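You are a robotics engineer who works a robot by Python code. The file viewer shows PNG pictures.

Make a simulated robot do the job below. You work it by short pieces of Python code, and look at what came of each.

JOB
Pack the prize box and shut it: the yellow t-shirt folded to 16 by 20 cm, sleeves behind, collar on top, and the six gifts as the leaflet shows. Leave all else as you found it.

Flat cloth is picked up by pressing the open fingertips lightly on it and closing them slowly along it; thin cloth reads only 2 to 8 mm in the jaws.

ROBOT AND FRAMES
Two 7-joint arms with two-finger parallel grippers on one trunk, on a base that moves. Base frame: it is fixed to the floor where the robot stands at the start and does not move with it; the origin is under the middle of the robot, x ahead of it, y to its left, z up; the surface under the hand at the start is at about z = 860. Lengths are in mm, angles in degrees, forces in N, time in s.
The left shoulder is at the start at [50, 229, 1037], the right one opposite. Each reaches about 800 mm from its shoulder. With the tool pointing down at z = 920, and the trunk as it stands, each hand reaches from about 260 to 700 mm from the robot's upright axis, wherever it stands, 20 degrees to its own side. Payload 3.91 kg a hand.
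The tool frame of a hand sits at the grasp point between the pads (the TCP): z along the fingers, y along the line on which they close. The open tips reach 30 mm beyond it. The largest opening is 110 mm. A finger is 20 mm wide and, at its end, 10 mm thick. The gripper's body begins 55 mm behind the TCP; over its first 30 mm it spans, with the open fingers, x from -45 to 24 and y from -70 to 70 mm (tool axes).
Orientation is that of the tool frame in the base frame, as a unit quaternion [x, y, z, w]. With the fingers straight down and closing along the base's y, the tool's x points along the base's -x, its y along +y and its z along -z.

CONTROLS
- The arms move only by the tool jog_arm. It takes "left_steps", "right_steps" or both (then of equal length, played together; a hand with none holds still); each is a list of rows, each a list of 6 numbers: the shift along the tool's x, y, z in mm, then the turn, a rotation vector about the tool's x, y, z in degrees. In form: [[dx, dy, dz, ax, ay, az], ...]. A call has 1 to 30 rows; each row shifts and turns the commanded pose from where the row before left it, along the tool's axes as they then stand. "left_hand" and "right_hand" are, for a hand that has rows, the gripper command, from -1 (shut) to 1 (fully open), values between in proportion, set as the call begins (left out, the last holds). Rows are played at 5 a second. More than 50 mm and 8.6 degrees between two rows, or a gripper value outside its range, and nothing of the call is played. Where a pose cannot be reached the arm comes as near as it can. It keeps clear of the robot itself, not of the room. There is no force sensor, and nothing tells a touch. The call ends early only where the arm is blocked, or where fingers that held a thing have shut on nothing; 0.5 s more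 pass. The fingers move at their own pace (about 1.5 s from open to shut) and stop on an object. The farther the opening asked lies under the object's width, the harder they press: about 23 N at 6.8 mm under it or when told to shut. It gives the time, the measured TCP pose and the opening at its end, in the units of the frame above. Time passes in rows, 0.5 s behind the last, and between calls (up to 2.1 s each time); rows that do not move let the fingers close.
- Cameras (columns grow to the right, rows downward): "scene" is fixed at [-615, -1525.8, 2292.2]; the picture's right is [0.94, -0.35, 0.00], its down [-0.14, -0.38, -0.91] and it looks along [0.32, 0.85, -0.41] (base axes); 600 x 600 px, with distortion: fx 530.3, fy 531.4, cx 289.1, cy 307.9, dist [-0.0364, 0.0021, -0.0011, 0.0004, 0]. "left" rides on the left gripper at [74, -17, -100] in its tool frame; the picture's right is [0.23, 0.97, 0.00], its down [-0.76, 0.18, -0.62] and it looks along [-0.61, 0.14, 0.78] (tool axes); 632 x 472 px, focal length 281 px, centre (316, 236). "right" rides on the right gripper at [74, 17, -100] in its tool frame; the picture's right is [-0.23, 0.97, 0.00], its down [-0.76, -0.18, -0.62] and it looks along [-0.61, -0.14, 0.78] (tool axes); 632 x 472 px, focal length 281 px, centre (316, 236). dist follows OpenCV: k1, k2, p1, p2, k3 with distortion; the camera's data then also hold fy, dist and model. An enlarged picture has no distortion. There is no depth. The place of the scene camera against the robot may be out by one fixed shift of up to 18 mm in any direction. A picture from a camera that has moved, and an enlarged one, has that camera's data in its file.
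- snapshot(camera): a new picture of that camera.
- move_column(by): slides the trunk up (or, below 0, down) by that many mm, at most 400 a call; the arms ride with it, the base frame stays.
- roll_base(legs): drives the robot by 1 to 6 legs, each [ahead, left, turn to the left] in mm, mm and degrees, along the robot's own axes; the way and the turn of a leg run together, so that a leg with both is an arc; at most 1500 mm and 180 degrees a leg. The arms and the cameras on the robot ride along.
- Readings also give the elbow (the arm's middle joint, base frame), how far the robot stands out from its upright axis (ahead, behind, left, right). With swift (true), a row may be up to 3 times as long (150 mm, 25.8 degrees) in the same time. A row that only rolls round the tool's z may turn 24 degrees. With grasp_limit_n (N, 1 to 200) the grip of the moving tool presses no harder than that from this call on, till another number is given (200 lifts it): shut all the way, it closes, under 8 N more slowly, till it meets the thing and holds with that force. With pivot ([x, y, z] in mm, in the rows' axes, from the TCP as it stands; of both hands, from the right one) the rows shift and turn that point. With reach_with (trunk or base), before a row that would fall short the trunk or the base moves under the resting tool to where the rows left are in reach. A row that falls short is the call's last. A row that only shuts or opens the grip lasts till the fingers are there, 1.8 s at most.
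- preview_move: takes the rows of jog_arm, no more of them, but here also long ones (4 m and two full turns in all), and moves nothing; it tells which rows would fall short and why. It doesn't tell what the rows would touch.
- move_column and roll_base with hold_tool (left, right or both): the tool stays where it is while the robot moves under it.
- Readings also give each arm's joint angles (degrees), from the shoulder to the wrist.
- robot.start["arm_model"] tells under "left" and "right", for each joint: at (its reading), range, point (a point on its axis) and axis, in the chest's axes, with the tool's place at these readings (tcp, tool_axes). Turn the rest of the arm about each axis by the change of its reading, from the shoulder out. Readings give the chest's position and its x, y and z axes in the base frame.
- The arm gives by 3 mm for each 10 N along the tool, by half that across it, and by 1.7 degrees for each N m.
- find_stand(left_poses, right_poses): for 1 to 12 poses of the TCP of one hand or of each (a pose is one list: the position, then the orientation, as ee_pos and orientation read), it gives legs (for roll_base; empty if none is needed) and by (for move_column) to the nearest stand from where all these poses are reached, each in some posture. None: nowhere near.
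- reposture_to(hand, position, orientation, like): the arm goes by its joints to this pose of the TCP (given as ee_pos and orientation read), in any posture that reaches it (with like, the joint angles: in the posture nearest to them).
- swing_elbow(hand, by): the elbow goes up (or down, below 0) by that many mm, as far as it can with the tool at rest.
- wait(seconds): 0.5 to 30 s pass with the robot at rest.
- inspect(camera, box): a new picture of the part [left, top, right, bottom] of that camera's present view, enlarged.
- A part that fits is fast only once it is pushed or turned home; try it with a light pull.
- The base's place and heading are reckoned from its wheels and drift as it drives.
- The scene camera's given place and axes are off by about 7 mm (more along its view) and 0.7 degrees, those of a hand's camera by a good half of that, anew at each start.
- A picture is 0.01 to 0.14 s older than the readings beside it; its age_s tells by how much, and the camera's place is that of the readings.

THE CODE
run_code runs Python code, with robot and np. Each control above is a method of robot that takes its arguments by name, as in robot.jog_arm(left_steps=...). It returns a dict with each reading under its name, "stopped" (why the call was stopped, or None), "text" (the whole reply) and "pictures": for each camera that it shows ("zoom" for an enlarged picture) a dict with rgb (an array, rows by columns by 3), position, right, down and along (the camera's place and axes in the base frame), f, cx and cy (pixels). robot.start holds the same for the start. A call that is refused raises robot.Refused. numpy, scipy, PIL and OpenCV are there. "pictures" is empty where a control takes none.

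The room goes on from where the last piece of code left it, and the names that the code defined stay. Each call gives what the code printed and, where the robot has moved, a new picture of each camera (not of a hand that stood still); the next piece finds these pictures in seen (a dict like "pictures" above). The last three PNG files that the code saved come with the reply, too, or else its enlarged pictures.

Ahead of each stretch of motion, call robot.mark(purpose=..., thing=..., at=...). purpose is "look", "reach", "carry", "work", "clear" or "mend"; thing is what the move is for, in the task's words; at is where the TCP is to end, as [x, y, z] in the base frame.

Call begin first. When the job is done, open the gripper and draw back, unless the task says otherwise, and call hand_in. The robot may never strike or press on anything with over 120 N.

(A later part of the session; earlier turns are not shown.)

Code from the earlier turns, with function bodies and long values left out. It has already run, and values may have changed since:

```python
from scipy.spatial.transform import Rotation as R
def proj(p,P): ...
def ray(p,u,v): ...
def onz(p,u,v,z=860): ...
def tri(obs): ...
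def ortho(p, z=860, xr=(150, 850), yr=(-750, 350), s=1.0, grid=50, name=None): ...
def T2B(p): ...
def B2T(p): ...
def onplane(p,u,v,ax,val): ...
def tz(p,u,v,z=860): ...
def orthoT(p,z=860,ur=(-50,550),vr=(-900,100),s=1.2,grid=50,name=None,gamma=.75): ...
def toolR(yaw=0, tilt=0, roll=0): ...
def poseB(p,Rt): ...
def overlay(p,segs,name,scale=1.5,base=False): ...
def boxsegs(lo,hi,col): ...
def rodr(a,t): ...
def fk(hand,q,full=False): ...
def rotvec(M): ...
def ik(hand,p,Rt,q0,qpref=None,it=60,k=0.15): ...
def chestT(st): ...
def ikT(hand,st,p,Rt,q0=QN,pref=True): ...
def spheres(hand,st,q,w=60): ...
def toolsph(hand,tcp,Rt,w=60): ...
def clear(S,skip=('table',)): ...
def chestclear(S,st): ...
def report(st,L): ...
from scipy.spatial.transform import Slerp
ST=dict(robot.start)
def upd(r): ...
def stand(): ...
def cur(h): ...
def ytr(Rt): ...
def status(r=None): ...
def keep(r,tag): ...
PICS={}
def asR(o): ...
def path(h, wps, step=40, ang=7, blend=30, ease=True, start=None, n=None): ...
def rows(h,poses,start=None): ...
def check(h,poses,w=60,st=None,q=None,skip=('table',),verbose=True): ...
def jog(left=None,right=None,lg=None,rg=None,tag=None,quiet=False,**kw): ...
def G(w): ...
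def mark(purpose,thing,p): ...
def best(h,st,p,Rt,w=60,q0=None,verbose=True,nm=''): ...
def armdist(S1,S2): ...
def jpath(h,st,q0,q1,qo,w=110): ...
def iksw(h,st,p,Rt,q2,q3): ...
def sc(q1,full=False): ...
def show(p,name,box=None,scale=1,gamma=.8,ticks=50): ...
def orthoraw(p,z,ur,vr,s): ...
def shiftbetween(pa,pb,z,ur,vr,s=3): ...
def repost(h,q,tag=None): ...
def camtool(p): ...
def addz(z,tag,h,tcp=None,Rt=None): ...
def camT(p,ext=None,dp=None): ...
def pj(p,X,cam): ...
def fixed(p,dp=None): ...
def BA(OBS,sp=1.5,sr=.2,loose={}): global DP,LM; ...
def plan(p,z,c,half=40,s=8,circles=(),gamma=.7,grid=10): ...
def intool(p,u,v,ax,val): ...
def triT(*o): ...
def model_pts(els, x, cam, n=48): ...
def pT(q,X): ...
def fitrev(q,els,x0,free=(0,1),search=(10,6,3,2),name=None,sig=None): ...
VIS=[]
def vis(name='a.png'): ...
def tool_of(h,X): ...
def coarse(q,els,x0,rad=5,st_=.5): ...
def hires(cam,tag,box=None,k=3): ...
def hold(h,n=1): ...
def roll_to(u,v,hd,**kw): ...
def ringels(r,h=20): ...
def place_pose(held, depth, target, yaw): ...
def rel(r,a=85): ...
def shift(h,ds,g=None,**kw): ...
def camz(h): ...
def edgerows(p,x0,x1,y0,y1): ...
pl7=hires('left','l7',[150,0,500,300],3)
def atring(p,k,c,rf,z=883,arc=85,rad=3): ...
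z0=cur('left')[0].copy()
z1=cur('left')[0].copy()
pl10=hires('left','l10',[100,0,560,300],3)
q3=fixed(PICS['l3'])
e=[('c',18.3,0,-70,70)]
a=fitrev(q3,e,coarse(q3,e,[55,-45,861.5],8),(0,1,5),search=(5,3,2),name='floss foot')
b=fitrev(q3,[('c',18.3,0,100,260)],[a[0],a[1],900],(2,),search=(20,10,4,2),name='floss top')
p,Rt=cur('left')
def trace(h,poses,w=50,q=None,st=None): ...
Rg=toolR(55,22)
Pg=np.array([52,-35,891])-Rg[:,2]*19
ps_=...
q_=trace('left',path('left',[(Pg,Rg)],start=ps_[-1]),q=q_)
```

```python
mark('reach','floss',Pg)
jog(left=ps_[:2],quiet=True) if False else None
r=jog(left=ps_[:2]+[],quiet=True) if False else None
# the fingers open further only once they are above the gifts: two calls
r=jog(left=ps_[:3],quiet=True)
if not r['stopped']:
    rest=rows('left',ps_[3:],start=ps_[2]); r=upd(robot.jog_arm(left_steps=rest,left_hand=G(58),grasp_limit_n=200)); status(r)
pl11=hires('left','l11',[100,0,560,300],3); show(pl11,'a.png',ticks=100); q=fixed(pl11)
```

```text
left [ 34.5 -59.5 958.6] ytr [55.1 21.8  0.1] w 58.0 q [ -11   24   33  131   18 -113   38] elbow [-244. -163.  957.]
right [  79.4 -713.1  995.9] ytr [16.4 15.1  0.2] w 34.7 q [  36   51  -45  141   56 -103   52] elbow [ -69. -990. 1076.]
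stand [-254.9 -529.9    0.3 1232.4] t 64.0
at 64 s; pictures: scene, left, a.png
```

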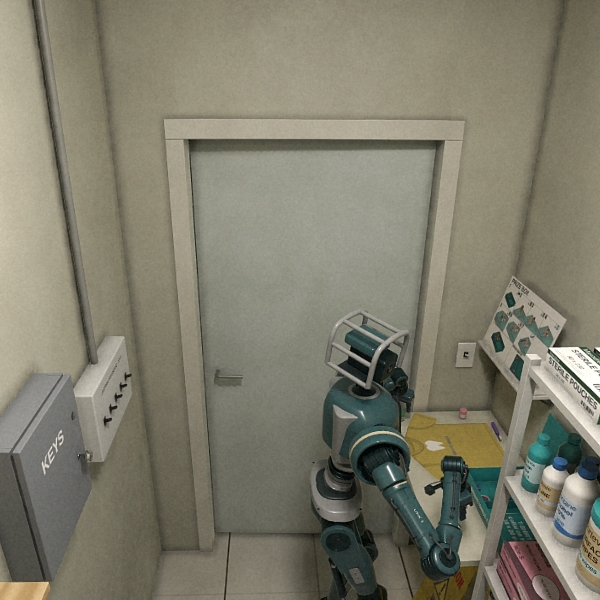

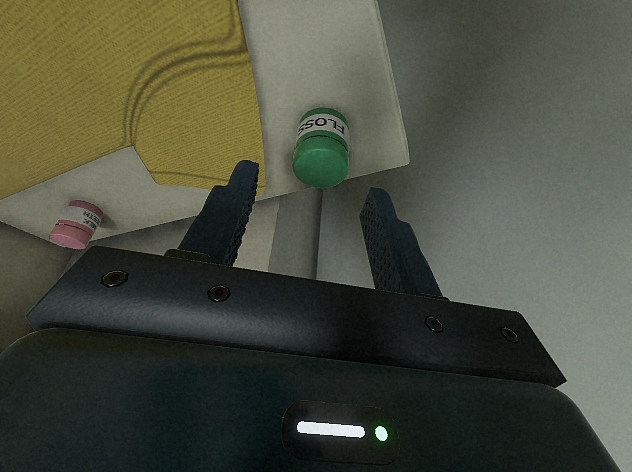

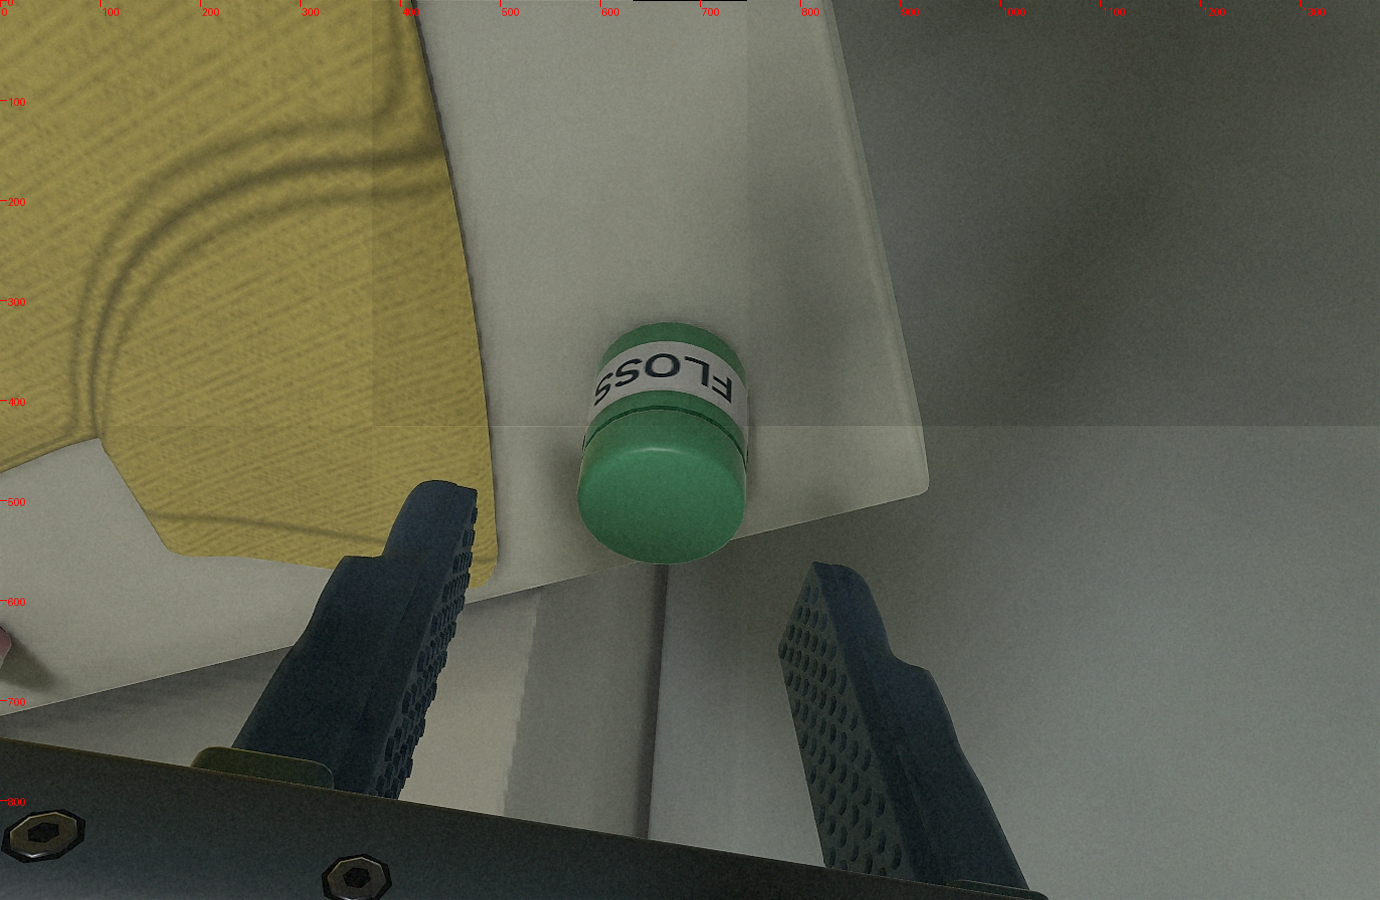

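```python
c0=tz(q,662,505,903); print(c0)
e=[('c',18,0,-78,78)]; a=fitrev(q,e,coarse(q,e,[c0[0],c0[1],861.5],5),(0,1,5),search=(5,3,2),name='floss foot')
for z in(901,904):
    e=[('c',17.8,0,85,275)]; b=fitrev(q,e,coarse(q,e,[a[0],a[1],z],4),(0,1,5),search=(5,3,2),name='floss top')
vis()
q10=fixed(pl10); print('divider',tz(q10,337,20,908),tz(q10,455,560,908),tz(q10,362,20,908),tz(q10,470,560,908),'foot',tz(q10,445,20,867),tz(q10,505,500,867))
e=[('c',22,0,90,270)]; print(fitrev(q10,e,coarse(q10,e,[299.5,-556,880],3),(0,1,5),search=(5,3,2),name='green ring')); VIS.clear()
```

```text
[ 42.5 -38.4 903. ]
floss foot [ 45.48 -33.92 861.5    0.     0.    -0.32] med 0.13 inl 1.0
floss top [ 44.38 -35.4  901.     0.     0.    -0.44] med 0.24 inl 1.0
floss top [ 42.97 -38.2  904.     0.     0.    -0.87] med 0.21 inl 0.96
divider [ 284.5 -588.4  908. ] [ 361.6 -586.7  908. ] [ 284.3 -586.   908. ] [ 361.1 -584.1  908. ] foot [ 298.9 -588.6  867. ] [ 388.1 -587.   867. ]
green ring [ 299.66 -556.04  880.      0.      0.      0.07] med 0.23 inl 1.0
[ 299.66 -556.04  880.      0.      0.      0.07]
at 64 s; pictures: a.png
```

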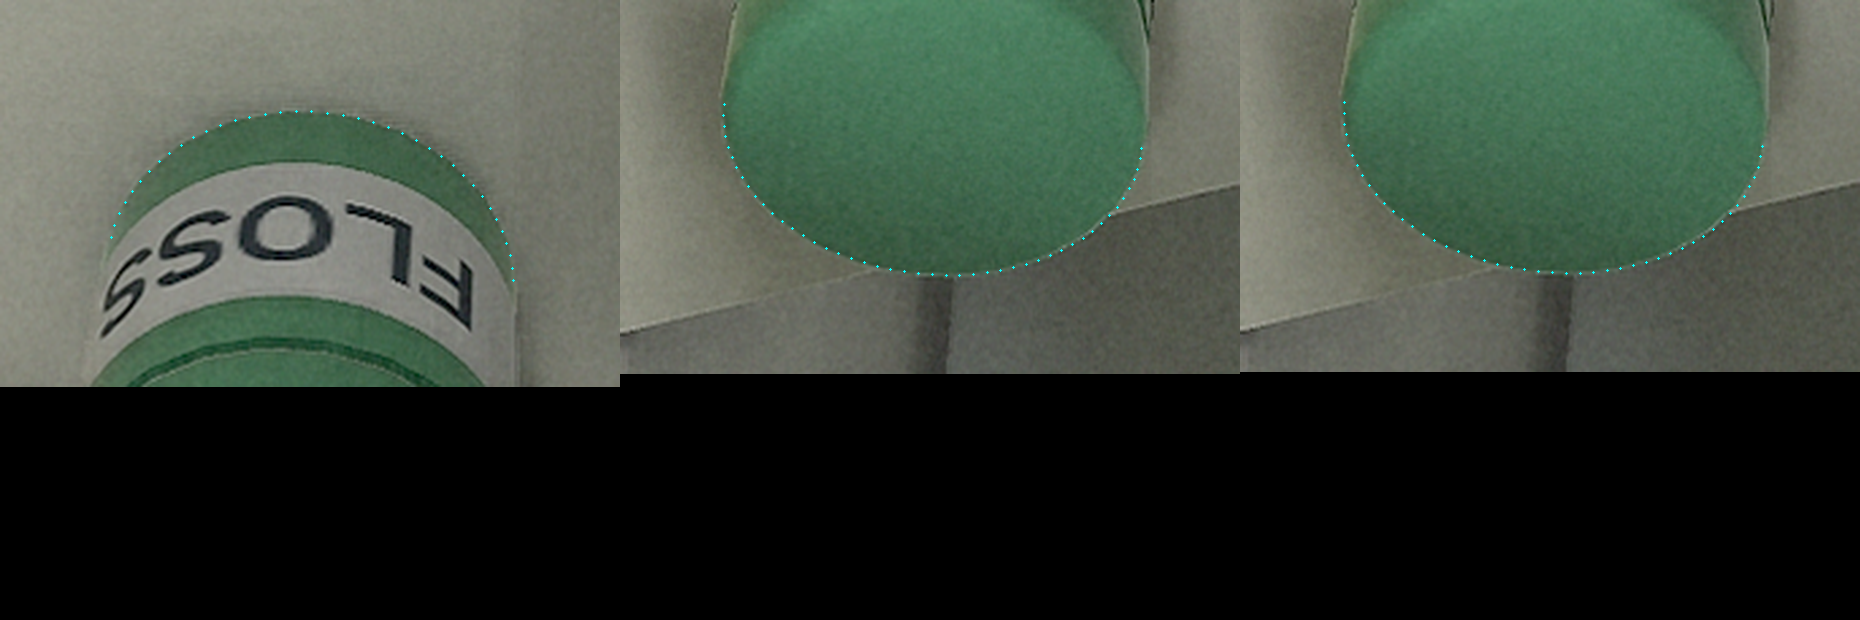

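```python
Pg=np.array([45.1,-34.4,895])-Rg[:,2]*22.5
mark('reach','floss',Pg)
jog(left=path('left',[(Pg,Rg)],step=25),quiet=True)
r=upd(robot.jog_arm(left_steps=[[0]*6],left_hand=-1)); status(r)
pl12=hires('left','l12',[150,0,500,300],3); q=fixed(pl12); show(pl12,'a.png',ticks=100)
e=[('c',17.7,0,-75,75)]; a=fitrev(q,e,coarse(q,e,[45.2,-34.3,861.5],4),(0,1,5),search=(5,3,2),name='floss foot')
e=[('c',17.4,0,105,255)]; b=fitrev(q,e,coarse(q,e,[a[0],a[1],900.3],4),(0,1),search=(5,3,2),name='floss top'); vis('b.png')
foot=pl12['Rt'].T@(a[:3]-pl12['tcp']); HELD=dict(c=foot,ax=pl12['Rt'].T@np.array([0,0,1.]),tilt=22); print(foot)
P,Rt=place_pose(HELD,0,[299.6,-556,887],0); p,_=cur('left'); print(P,ytr(Rt))
ps_=path('left',[(p+[0,-3,30],None),((120,-110,975),(45,30)),((220,-260,1000),(20,33)),((265,-440,1003),(5,28)),(P+[-8,10,55],Rt),(P+[0,0,25],Rt),(P,Rt)],step=47,blend=20); q_=trace('left',ps_,36)
print([(p_+R_@foot).round().tolist() for p_,R_ in ps_])
```

```text
left [ 41.  -40.8 915.4] ytr [55.  21.9 -0.1] w 35.0 q [ -14   22   33  124   16 -103   36] elbow [-257. -173.  954.]
right [  79.5 -713.   995.9] ytr [16.4 15.1  0.2] w 34.7 q [  36   51  -45  141   56 -103   52] elbow [ -69. -990. 1076.]
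stand [-254.8 -529.8    0.3 1232.4] t 65.7
floss foot [ 45.25 -33.87 861.5    0.     0.    -0.  ] med 0.25 inl 1.0
floss top [ 44.55 -34.7  900.3    0.     0.     0.  ] med 0.28 inl 1.0
[12.87  0.05 52.77]
[ 291.79 -555.87  940.75] [ 0.   21.97 -0.19]
[ 44. -46. 939.] [55. 22. -0.] [ -12.   24.   33.  127.   17. -108.   36.] [-246. -164.  956.] (64, 'door', 15) 0
[ 71. -69. 957.] [51. 25. -0.] [  -7.   26.   27.  129.   15. -109.   38.] [-225. -159.  956.] (77, 'frame', 19) 0
[104. -97. 969.] [47. 28. -0.] [  -2.   27.   18.  129.   12. -109.   40.] [-199. -156.  957.] (81, 'frame', 19) 0
[ 133. -129.  978.] [42. 30. -0.] [   3.   27.   10.  128.   10. -109.   40.] [-174. -158.  958.] (97, 'frame', 15) 0
[ 157. -166.  984.] [36. 31. -0.] [   8.   26.    3.  127.    9. -110.   39.] [-150. -164.  959.] (120, 'frame', 15) 0
[ 182. -203.  991.] [29. 32. -0.] [  13.   24.   -4.  126.    8. -110.   38.] [-124. -173.  961.] (149, 'frame', 15) 0
[ 207. -240.  997.] [23. 33. -0.] [  18.   22.  -10.  123.    8. -109.   37.] [ -99. -185.  965.] (180, 'frame', 15) 0
[ 225. -280. 1000.] [18. 32.  0.] [  23.   19.  -15.  120.    7. -109.   36.] [ -75. -202.  968.] (170, 'ledge', 13) 0
[ 236. -323. 1001.] [15. 31.  0.] [  27.   15.  -21.  116.    6. -110.   36.] [ -55. -225.  971.] (156, 'brR', 13) 0
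[ 247. -366. 1002.] [11. 30.  0.] [  30.   11.  -25.  112.    5. -110.   36.] [ -37. -250.  977.] (147, 'brR', 13) 0
[ 257. -410. 1002.] [ 8. 29.  0.] [  34.    6.  -29.  107.    5. -110.   36.] [ -20. -275.  985.] (140, 'brR', 13) 0
[ 267. -453. 1002.] [ 4. 27.  0.] [  37.    1.  -32.  100.    5. -109.   36.] [  -6. -303.  995.] (134, 'brR', 14) 0
[ 275. -497.  999.] [ 2. 25. -0.] [  40.   -4.  -34.   92.    5. -108.   37.] [   7. -333. 1008.] (125, 'brR', 15) 0
[ 283. -539.  993.] [ 0. 22. -0.] [  44.   -9.  -35.   83.    5. -105.   38.] [  16. -361. 1024.] (121, 'brR', 15) 0
[ 291. -555.  958.] [ 0. 22. -0.] [ 43. -11. -37.  76.   4. -99.  38.] [  11. -370. 1022.] (134, 'brR', 15) 0
[ 292. -556.  941.] [ 0. 22. -0.] [ 42. -11. -37.  74.   4. -96.  39.] [   7. -369. 1017.] (134, 'lid1', 16) 0
[[49.0, -39.0, 885.0], [78.0, -61.0, 904.0], [114.0, -87.0, 917.0], [145.0, -119.0, 926.0], [171.0, -157.0, 933.0], [197.0, -195.0, 939.0], [223.0, -233.0, 945.0], [241.0, -274.0, 949.0], [252.0, -319.0, 949.0], [262.0, -363.0, 950.0], [271.0, -408.0, 950.0], [280.0, -452.0, 949.0], [286.0, -497.0, 946.0], [291.0, -539.0, 940.0], [299.0, -555.0, 905.0], [300.0, -556.0, 887.0]]
at 66 s; pictures: scene, left, a.png, b.png
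```

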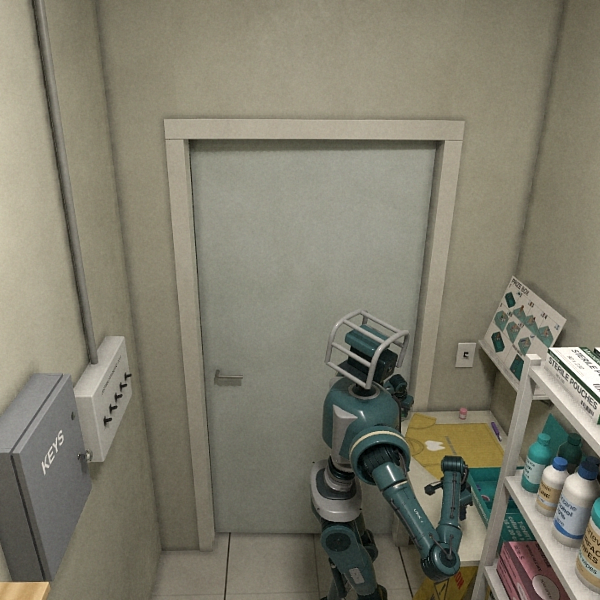

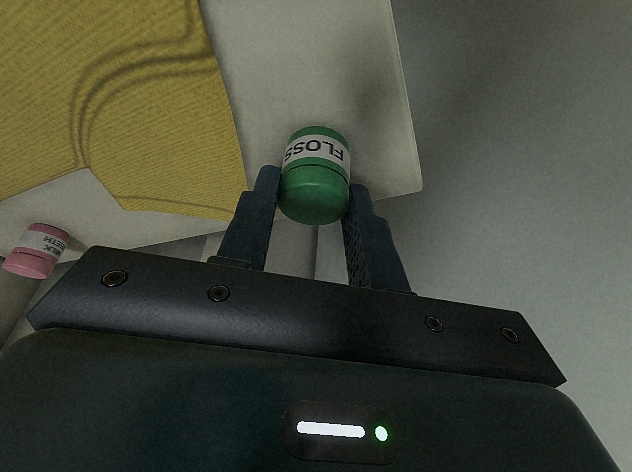

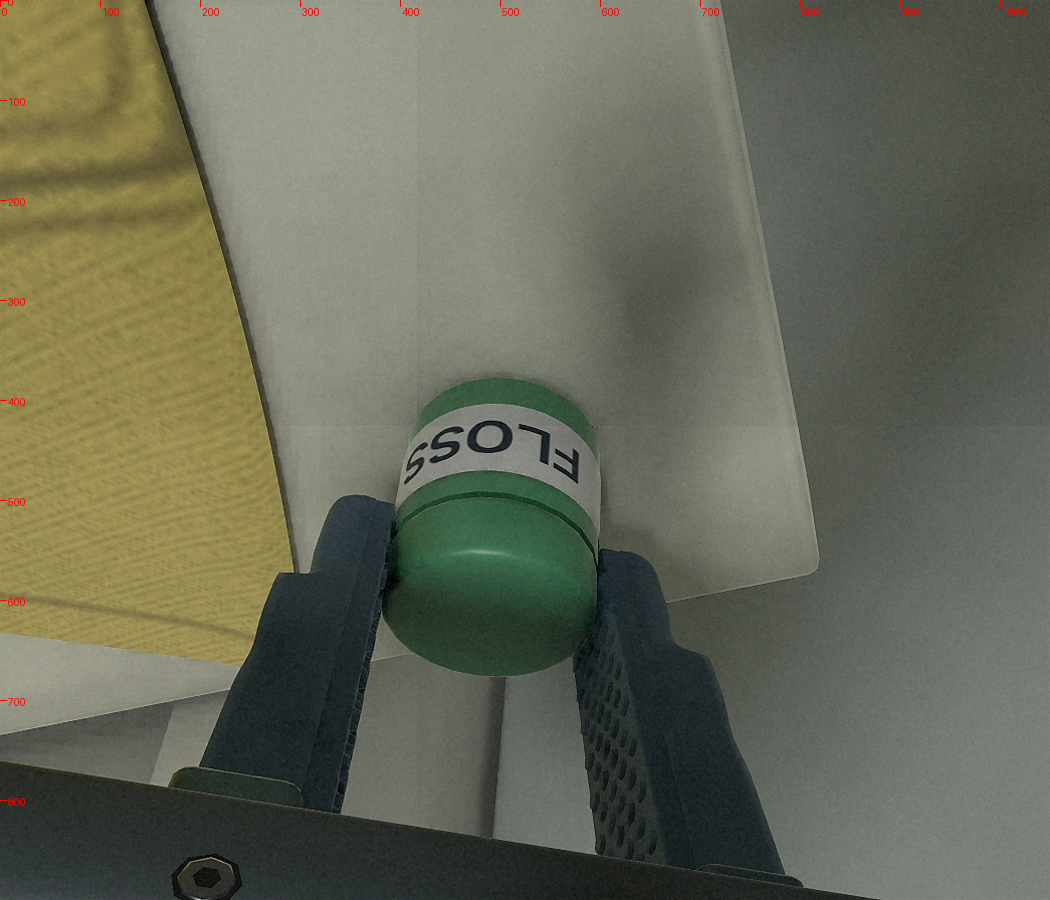

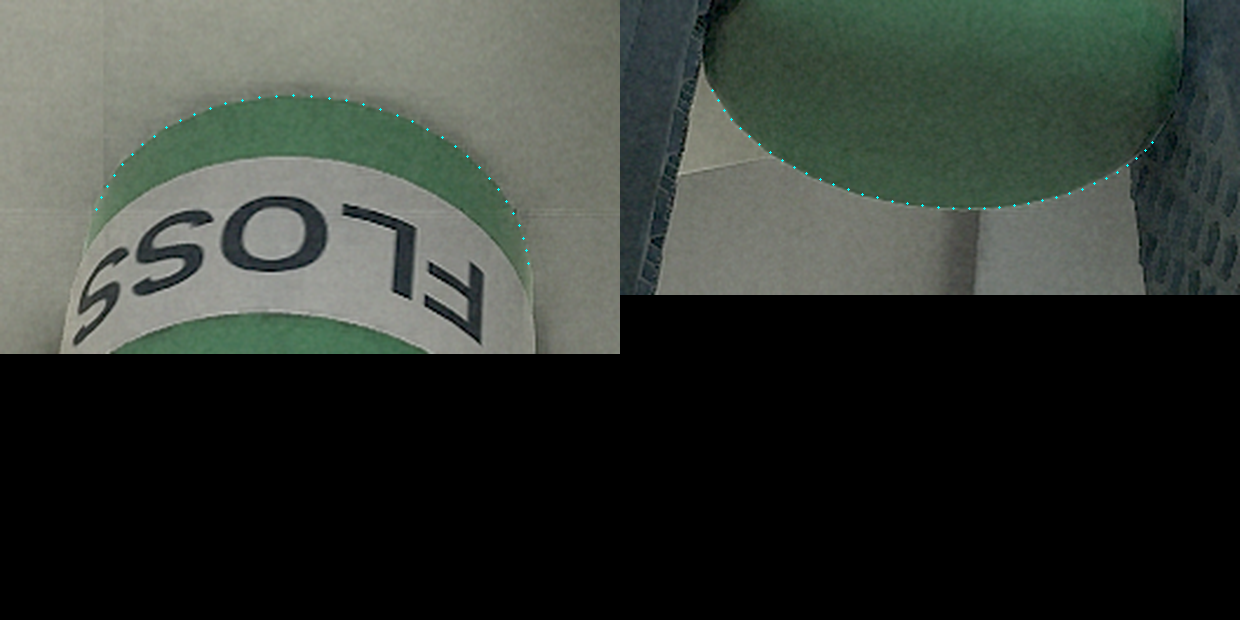

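```python
def path(h,wps,step=40,ang=7,blend=30,ease=True,start=None,n=None):
    p0,R0=start if start is not None else cur(h)
    P=[np.array(p0,float)];Q=[R0]
    for p,o in wps: P.append(np.array(p,float)); Q.append(Q[-1] if o is None else asR(o))
    L=[max(np.linalg.norm(P[i+1]-P[i]),np.degrees(np.linalg.norm(rotvec(Q[i].T@Q[i+1])))*step/ang,1e-3) for i in range(len(P)-1)]
    s=np.r_[0,np.cumsum(L)]; sl=Slerp(s,R.from_matrix(np.array(Q))); P=np.array(P)
    def at(t):
        b=min(blend,t,s[-1]-t); ts=np.clip(t+np.linspace(-b,b,9),0,s[-1])
        return np.array([np.interp(ts,s,P[:,k]).mean() for k in range(3)]), sl(ts).mean().as_matrix()
    def W(N):
        i=np.arange(N); return np.minimum(1,np.minimum(.5+.3*i,.25+.25*(N-1-i))) if ease else np.ones(N)
    N=n or 1
    while n is None and W(N).sum()*step<s[-1]: N+=1
    w=W(N); T=np.cumsum(w)/w.sum()*s[-1]
    return [at(min(t,s[-1])) for t in T]
ps_=path('left',[(p+[0,-3,30],None),((120,-110,975),(45,30)),((220,-260,1003),(20,33)),((265,-440,1006),(5,28)),(P+[-8,12,55],Rt),(P+[0,0,28],Rt),(P,Rt)],step=47,blend=20); check('left',ps_,36)
mark('carry','floss',P-[0,0,21])
jog(left=ps_)
pl13=hires('left','l13',[100,0,560,300],3); show(pl13,'a.png',ticks=100)
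atring(pl13,'green',(299.6,-556),17.7,z=880,arc=80); vis('b.png')
```

```text
left rows 17 clear (63, 'door', 15, 0) ikerr 0.0 chest 52 margin 4 q_end [ 42. -11. -38.  74.   4. -96.  39.]
left [ 292.4 -554.7  941.2] ytr [ 0.  22.2  0. ] w 34.7 q [ 41 -11 -37  74   3 -96  38] elbow [   6. -370. 1016.]
right [  79.5 -713.   995.9] ytr [16.4 15.1  0.2] w 34.7 q [  36   51  -45  141   56 -103   52] elbow [ -69. -990. 1076.]
stand [-254.7 -529.7    0.3 1232.4] t 70.1
foot [ 300.51 -555.22  887.37    0.      0.      0.19] med 0.22 inl 1.0
green [ 302.08 -553.87  878.      0.      0.      0.29] med 0.43 inl 0.76
green [ 298.97 -554.11  882.      0.      0.      0.07] med 0.51 inl 0.76
green [ 300.27 -554.12  880.      0.      0.     -0.06] med 0.46 inl 0.74
at 70 s; pictures: scene, left, a.png, b.png
```

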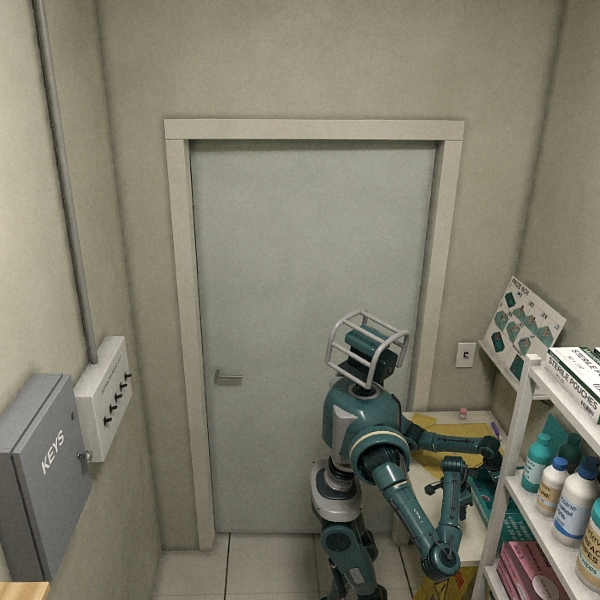

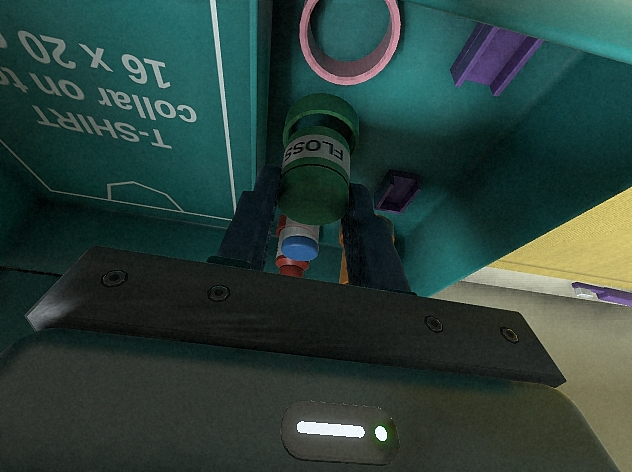

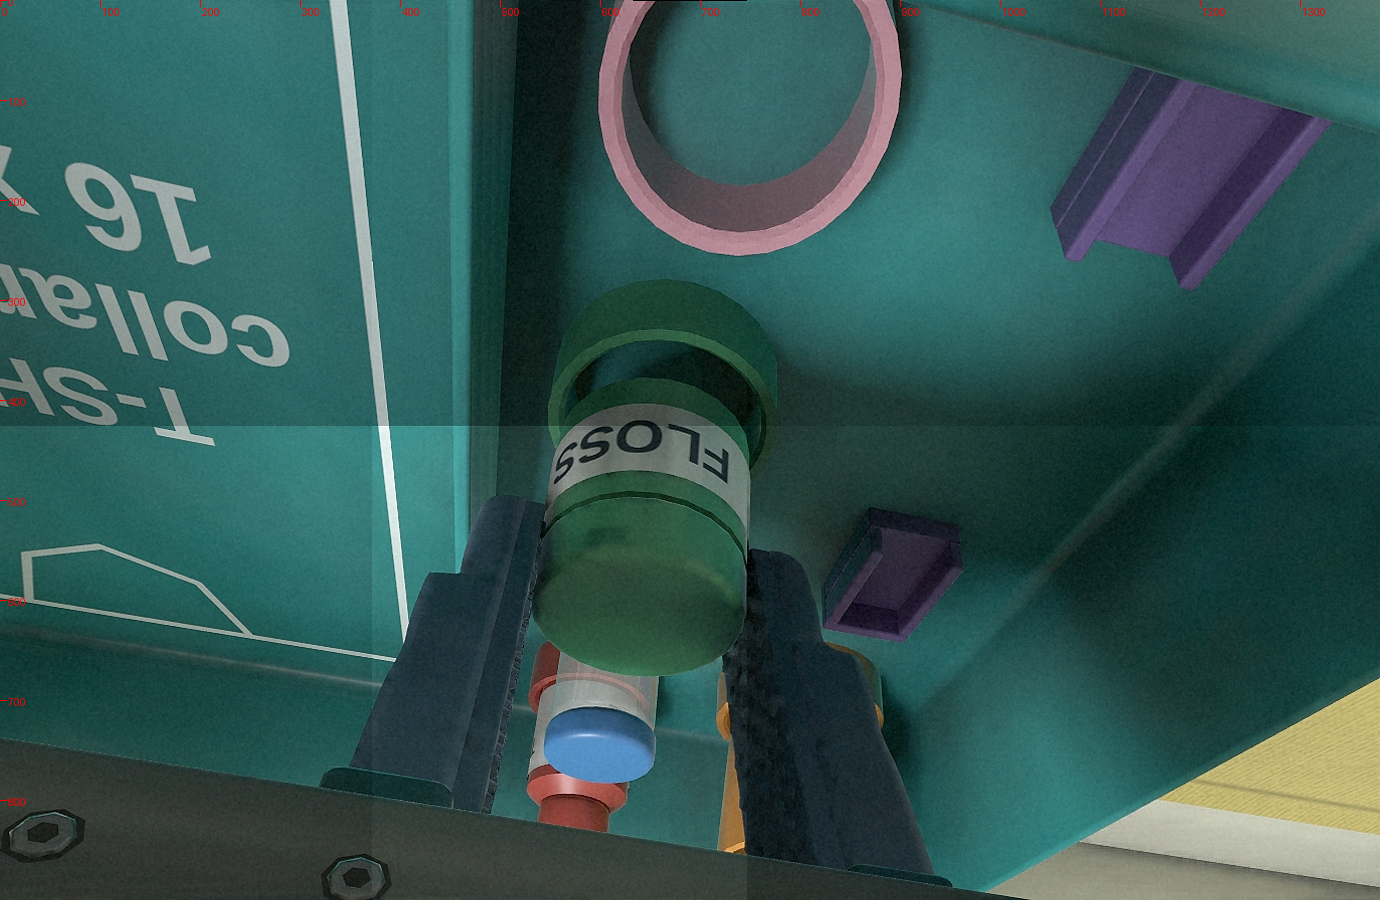

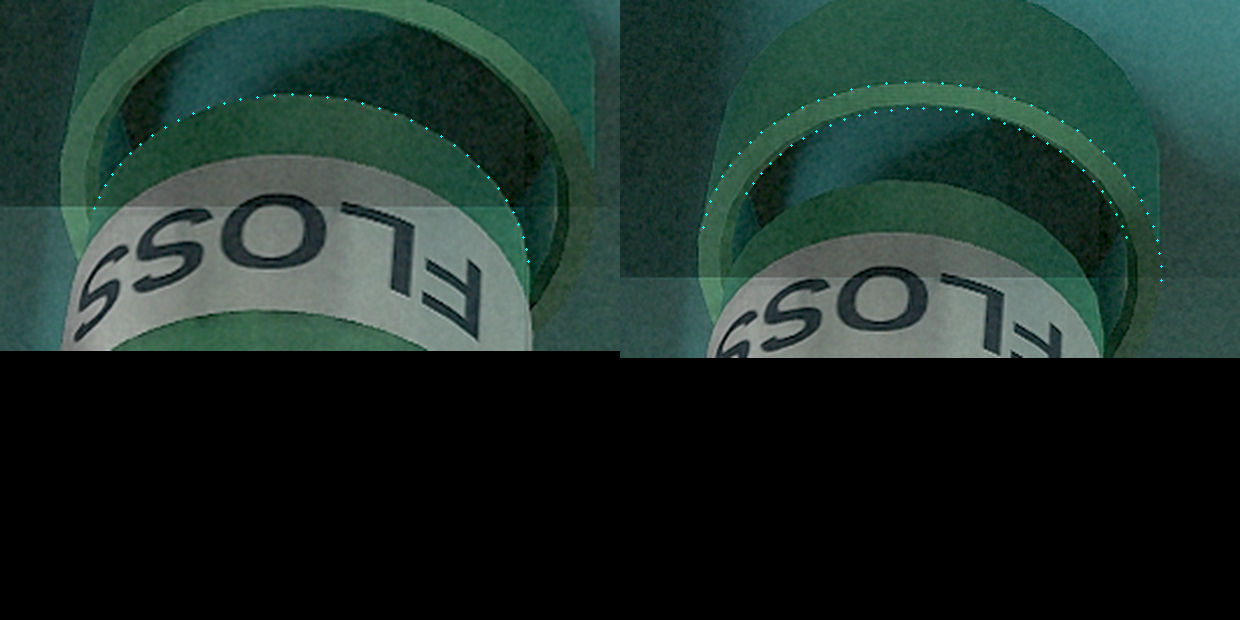

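```python
z0=cur('left')[0].copy()
mark('work','floss',z0-[0,0,21])
shift('left',[(-.2,1.0,-4),(0,0,-5),(0,0,-5),(0,0,-4.5),(0,0,-3.5),(0,0,-2.5),(0,0,-1.5)],quiet=True)
z1=cur('left')[0].copy(); print('moved',z1-z0,'of 26')
pl14=hires('left','l14',[100,0,560,300],3); show(pl14,'a.png',ticks=100); q=fixed(pl14)
e=[('c',20.3,0,80,280)]; print(fitrev(q,e,coarse(q,e,[243.5,-555.5,880],3),(0,1,5),search=(5,3,2),name='pink ring'))
q=fixed(pl13); print(fitrev(q,e,coarse(q,e,[243.5,-555.5,880],3),(0,1,5),search=(5,3,2),name='pink ring'))
q=fixed(pl7); e=[('c',16,0,-75,75)]; c0=tz(q,167,665,907); print(c0); a=fitrev(q,e,coarse(q,e,[c0[0],c0[1],861.5],8),(0,1,5),search=(5,3,2),name='pink foot')
e=[('c',15.7,0,90,270)]; b=fitrev(q,e,[a[0],a[1],906],(2,),search=(20,10,4,2),name='pink top'); vis('b.png')
```

```text
moved [ -0.32   0.63 -20.5 ] of 26
pink ring [ 243.39 -555.54  880.      0.      0.     -0.23] med 0.19 inl 1.0
[ 243.39 -555.54  880.      0.      0.     -0.23]
pink ring [ 243.47 -555.56  880.      0.      0.     -0.19] med 0.06 inl 1.0
[ 243.47 -555.56  880.      0.      0.     -0.19]
[322.6 -40.2 907. ]
pink foot [323.6  -48.75 861.5    0.     0.    -0.77] med 0.14 inl 1.0
pink top [323.6  -48.75 902.2    0.     0.     0.  ] med 0.15 inl 1.0
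at 72 s; pictures: scene, left, a.png, b.png
```

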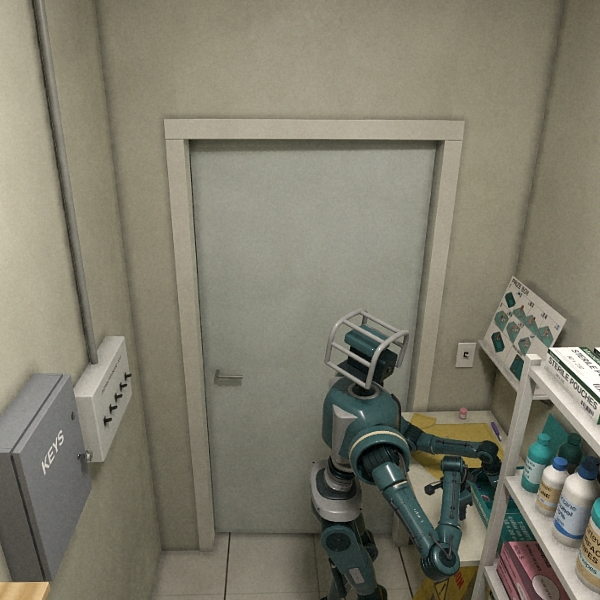

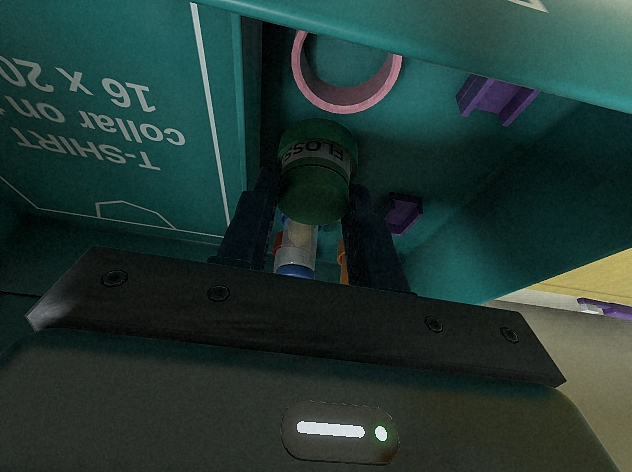

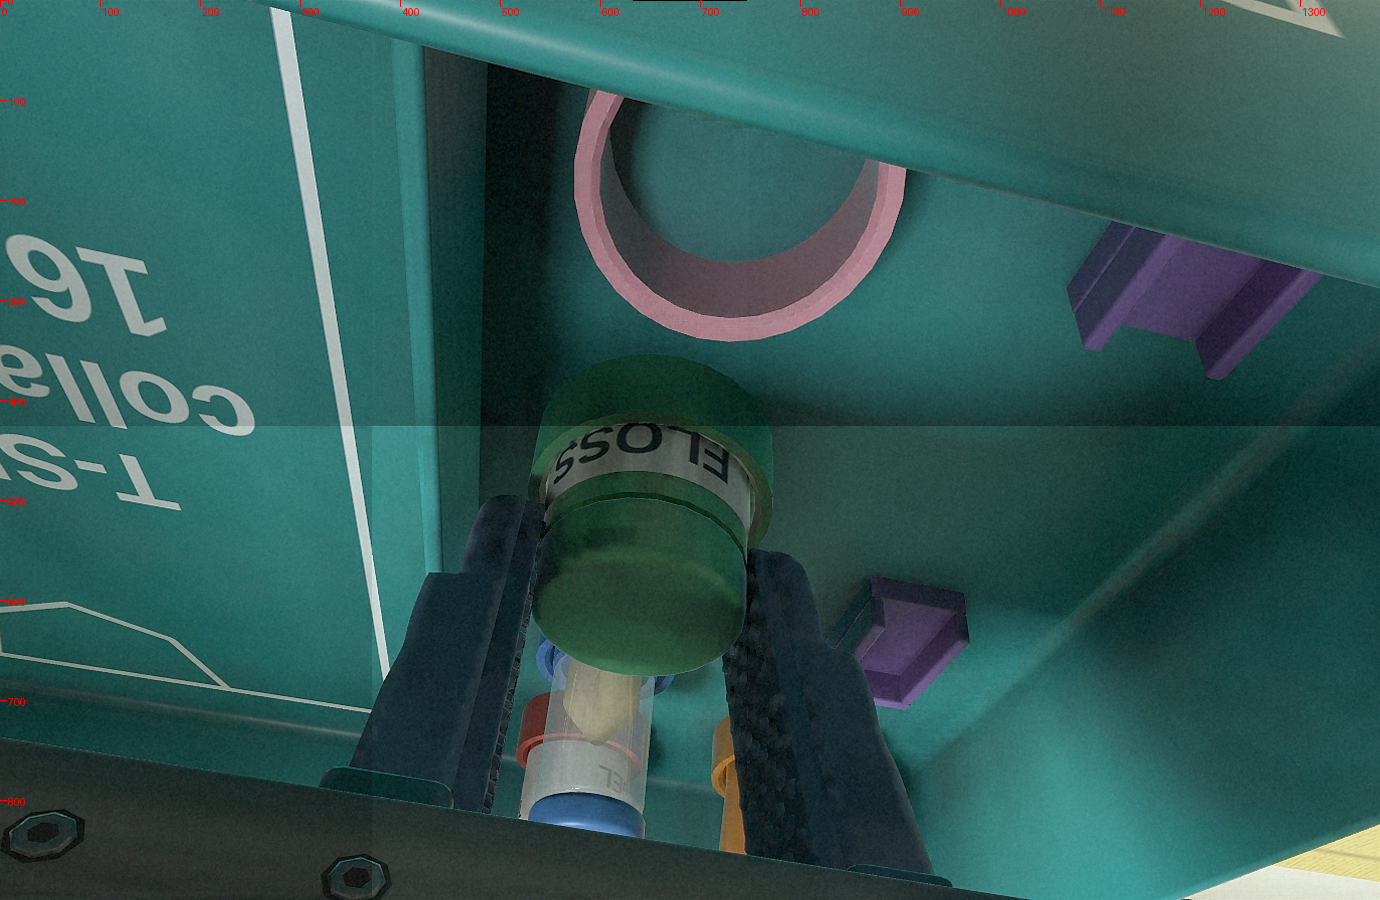

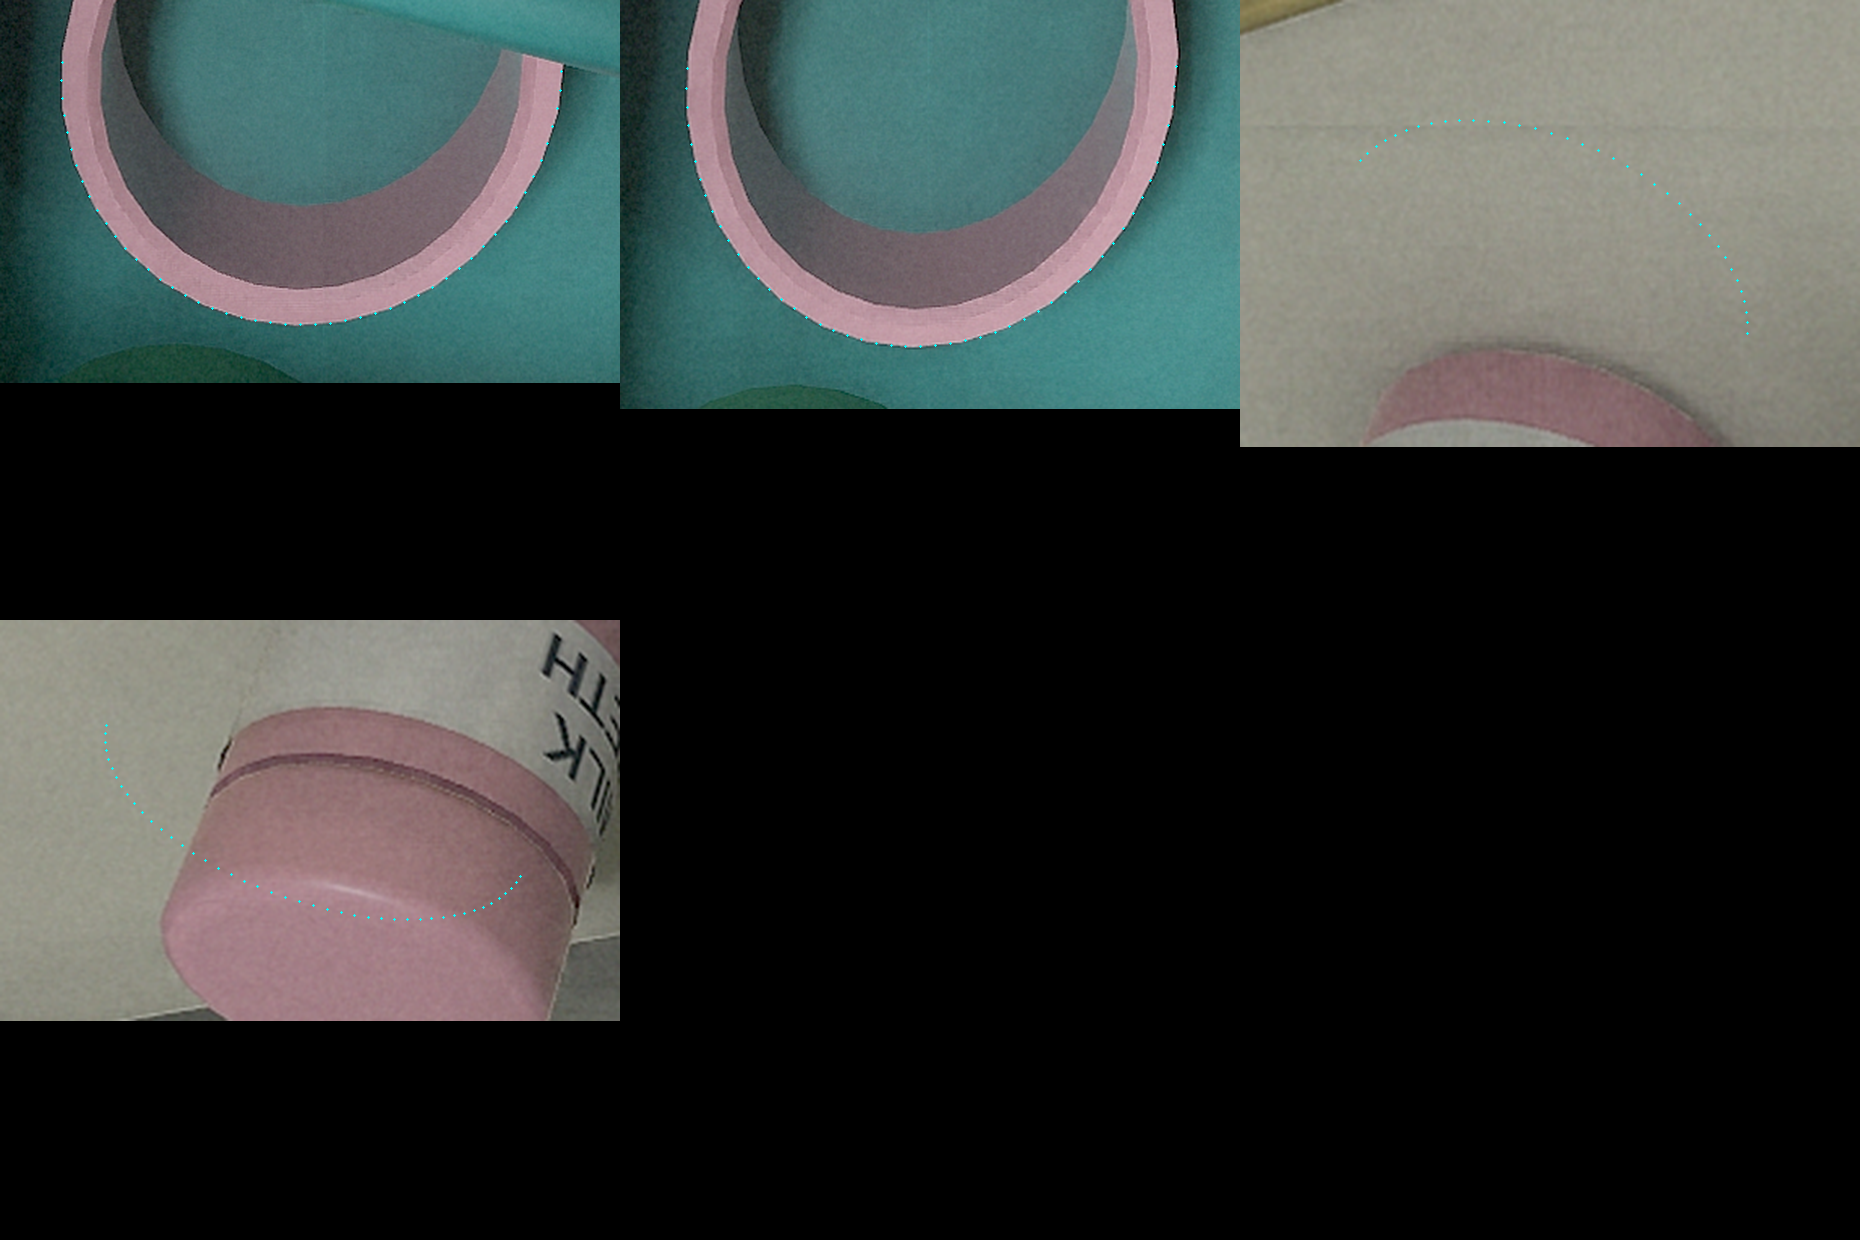

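```python
mark('clear','floss',z1+[-10,0,60])
shift('left',[(0,0,5)],quiet=True)
shift('left',[(0,0,0)],g=G(40),quiet=True)
q=fixed(pl7); c0=tz(q,160,675,906); print(c0); e=[('c',16,0,-75,75)]; a=fitrev(q,e,coarse(q,e,[333,-28,861.5],9),(0,1,5),search=(5,3,2),name='pink foot')
e=[('c',15.7,0,90,270)]; b=fitrev(q,e,[a[0],a[1],906],(2,),search=(20,10,4,2),name='pink top'); vis('b.png')
p,Rt=cur('left')
Rg=toolR(62,20); Pg=np.array([a[0],a[1],b[2]-6])-Rg[:,2]*22.5
ps_=path('left',[(p+[-4,0,35],None),(p+[-10,25,72],(2,24)),((285,-300,990),(25,28)),(Pg-Rg[:,2]*55,Rg)],step=47,blend=22); q_=trace('left',ps_)
q_=trace('left',path('left',[(Pg,Rg)],start=ps_[-1]),q=q_)
```

```text
[328.  -36.2 906. ]
pink foot [334.51 -30.11 861.5    0.     0.    -1.13] med 0.15 inl 0.95
pink top [334.51 -30.11 905.62   0.     0.     0.  ] med 0.38 inl 1.0
[ 289. -553.  941.] [ 0. 22. -0.] [ 41. -11. -37.  76.   3. -97.  38.] [   4. -369. 1014.] (136, 'lid1', 16) 0
[ 285. -542.  973.] [ 1. 23. -0.] [  42.  -10.  -36.   81.    3. -102.   38.] [   8. -363. 1016.] (130, 'brR', 15) 0
[ 282. -508.  991.] [ 4. 24.  0.] [  41.   -6.  -34.   88.    3. -106.   39.] [   8. -345. 1011.] (123, 'brR', 15) 0
[ 283. -464.  991.] [ 9. 25.  0.] [  39.   -2.  -31.   93.    3. -108.   39.] [   2. -321. 1002.] (122, 'brR', 14) 0
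[ 283. -420.  991.] [13. 26.  0.] [  37.    2.  -28.   96.    3. -108.   39.] [  -4. -297.  996.] (114, 'brR', 13) 0
[ 284. -376.  991.] [17. 27.  0.] [  36.    6.  -25.   99.    3. -109.   40.] [ -11. -275.  992.] (105, 'brR', 13) 0
[ 285. -332.  990.] [22. 27.  0.] [  34.   10.  -21.  101.    3. -108.   40.] [ -18. -253.  989.] (101, 'brR', 13) 0
[ 287. -288.  989.] [27. 28. -0.] [  33.   13.  -17.  100.    4. -108.   40.] [ -23. -235.  990.] (102, 'brR', 13) 0
[ 293. -246.  986.] [33. 26. -0.] [  34.   15.  -13.   97.    4. -107.   41.] [ -22. -222.  995.] (106, 'ledge', 10) 0
[ 300. -203.  983.] [40. 25. -1.] [  35.   17.   -9.   92.    4. -107.   42.] [ -18. -210. 1002.] (92, 'ledge', 10) 0
[ 306. -160.  980.] [46. 23. -1.] [  37.   19.   -6.   86.    4. -105.   43.] [ -12. -199. 1012.] (78, 'ledge', 10) 0
[ 312. -118.  977.] [52. 22. -1.] [  40.   21.   -3.   79.    4. -103.   45.] [  -4. -188. 1025.] (63, 'ledge', 10) 0
[317. -86. 975.] [57. 21. -0.] [  43.   23.   -2.   72.    3. -102.   46.] [   4. -180. 1038.] (40, 'switch', 15) 0
[320. -64. 973.] [60. 20. -0.] [  46.   24.   -1.   67.    3. -100.   46.] [  10. -174. 1048.] (24, 'switch', 15) 0
[322. -54. 972.] [62. 20.  0.] [ 47.  24.  -1.  64.   3. -99.  47.] [  13. -172. 1054.] (17, 'switch', 15) 0
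[324. -49. 960.] [62. 20.  0.] [ 47.  24.  -0.  62.   3. -97.  47.] [  13. -172. 1053.] (22, 'switch', 15) 0
[328. -43. 940.] [62. 20.  0.] [ 47.  24.  -1.  58.   3. -93.  46.] [  13. -172. 1052.] (25, 'left', 15) 0
[330. -39. 927.] [62. 20.  0.] [ 47.  24.  -1.  55.   2. -90.  46.] [  13. -173. 1053.] (21, 'left', 15) 0
[331. -37. 921.] [62. 20.  0.] [ 47.  24.  -1.  54.   2. -89.  46.] [  14. -173. 1053.] (18, 'left', 15) 0
at 73 s; pictures: scene, left, b.png
```

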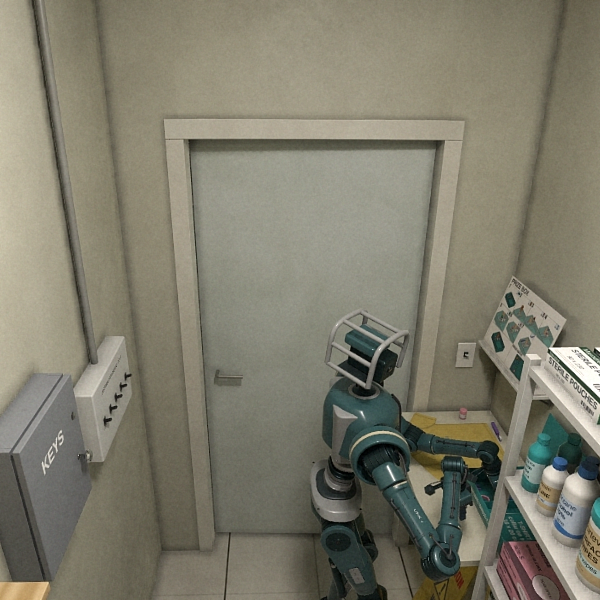

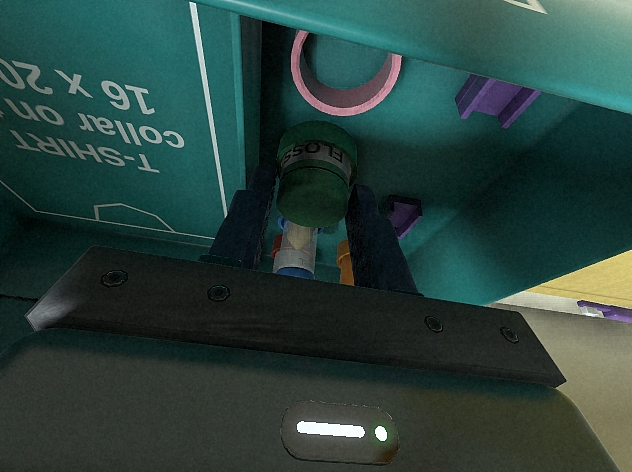

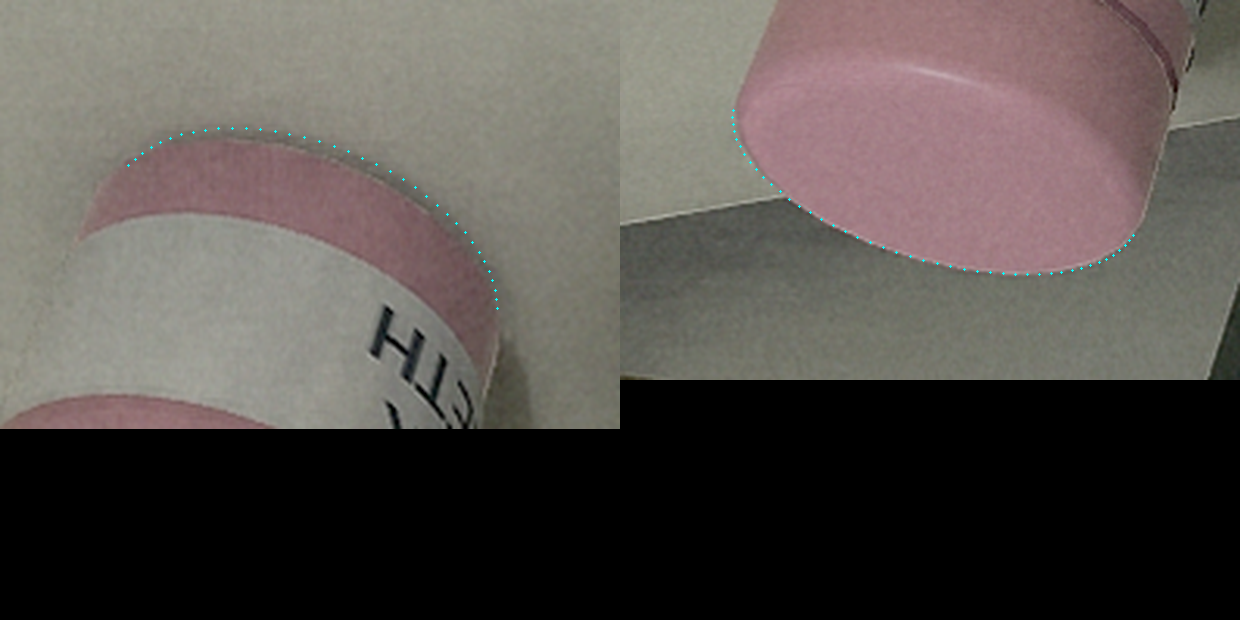

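```python
Rg=toolR(70,22); Pg=np.array([335.5,-28.5,899.5])-Rg[:,2]*22.5
ps_=path('left',[(p+[-4,0,35],None),(p+[-10,25,72],(2,24)),((285,-300,990),(25,28)),(Pg-Rg[:,2]*48,Rg)],step=47,blend=22); q_=check('left',ps_,50); check('left',path('left',[(Pg,Rg)],start=ps_[-1]),50,q=q_)
mark('reach','milk-teeth jar',Pg)
jog(left=ps_)
pl15=hires('left','l15',[0,0,560,300],3); show(pl15,'a.png',ticks=100); q=fixed(pl15)
e=[('c',15.8,0,-78,78)]; a=fitrev(q,e,coarse(q,e,[335,-29,861.5],8),(0,1,5),search=(5,3,2),name='pink foot')
for z in(904,907):
    e=[('c',15.5,0,85,275)]; b=fitrev(q,e,coarse(q,e,[a[0],a[1],z],4),(0,1,5),search=(5,3,2),name='pink top')
vis('b.png')
```

```text
left rows 16 clear (28, 'switch', 15, 15) ikerr 0.0 chest 49 margin 6 q_end [ 48.  23.  -1.  61.  -2. -98.  54.]
left rows 3 clear (29, 'left', 15, 2) ikerr 0.0 chest 187 margin 21 q_end [ 48.  23.  -1.  51.  -2. -89.  55.]
left [325.9 -52.9 964.6] ytr [70.1 21.9 -0.3] w 39.8 q [ 48  23  -1  61  -2 -98  55] elbow [  19. -179. 1056.]
right [  79.4 -712.7  996. ] ytr [16.4 15.1  0.2] w 34.7 q [  36   51  -46  141   55 -102   52] elbow [ -70. -991. 1076.]
stand [-254.7 -529.7    0.3 1233.3] t 76.4
pink foot [334.52 -21.88 861.5    0.     0.     1.  ] med 0.22 inl 0.95
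pink top [332.75 -28.14 904.     0.     0.     0.13] med 0.13 inl 1.0
pink top [335.65 -26.03 907.     0.     0.     0.41] med 0.32 inl 0.88
at 76 s; pictures: scene, left, a.png, b.png
```

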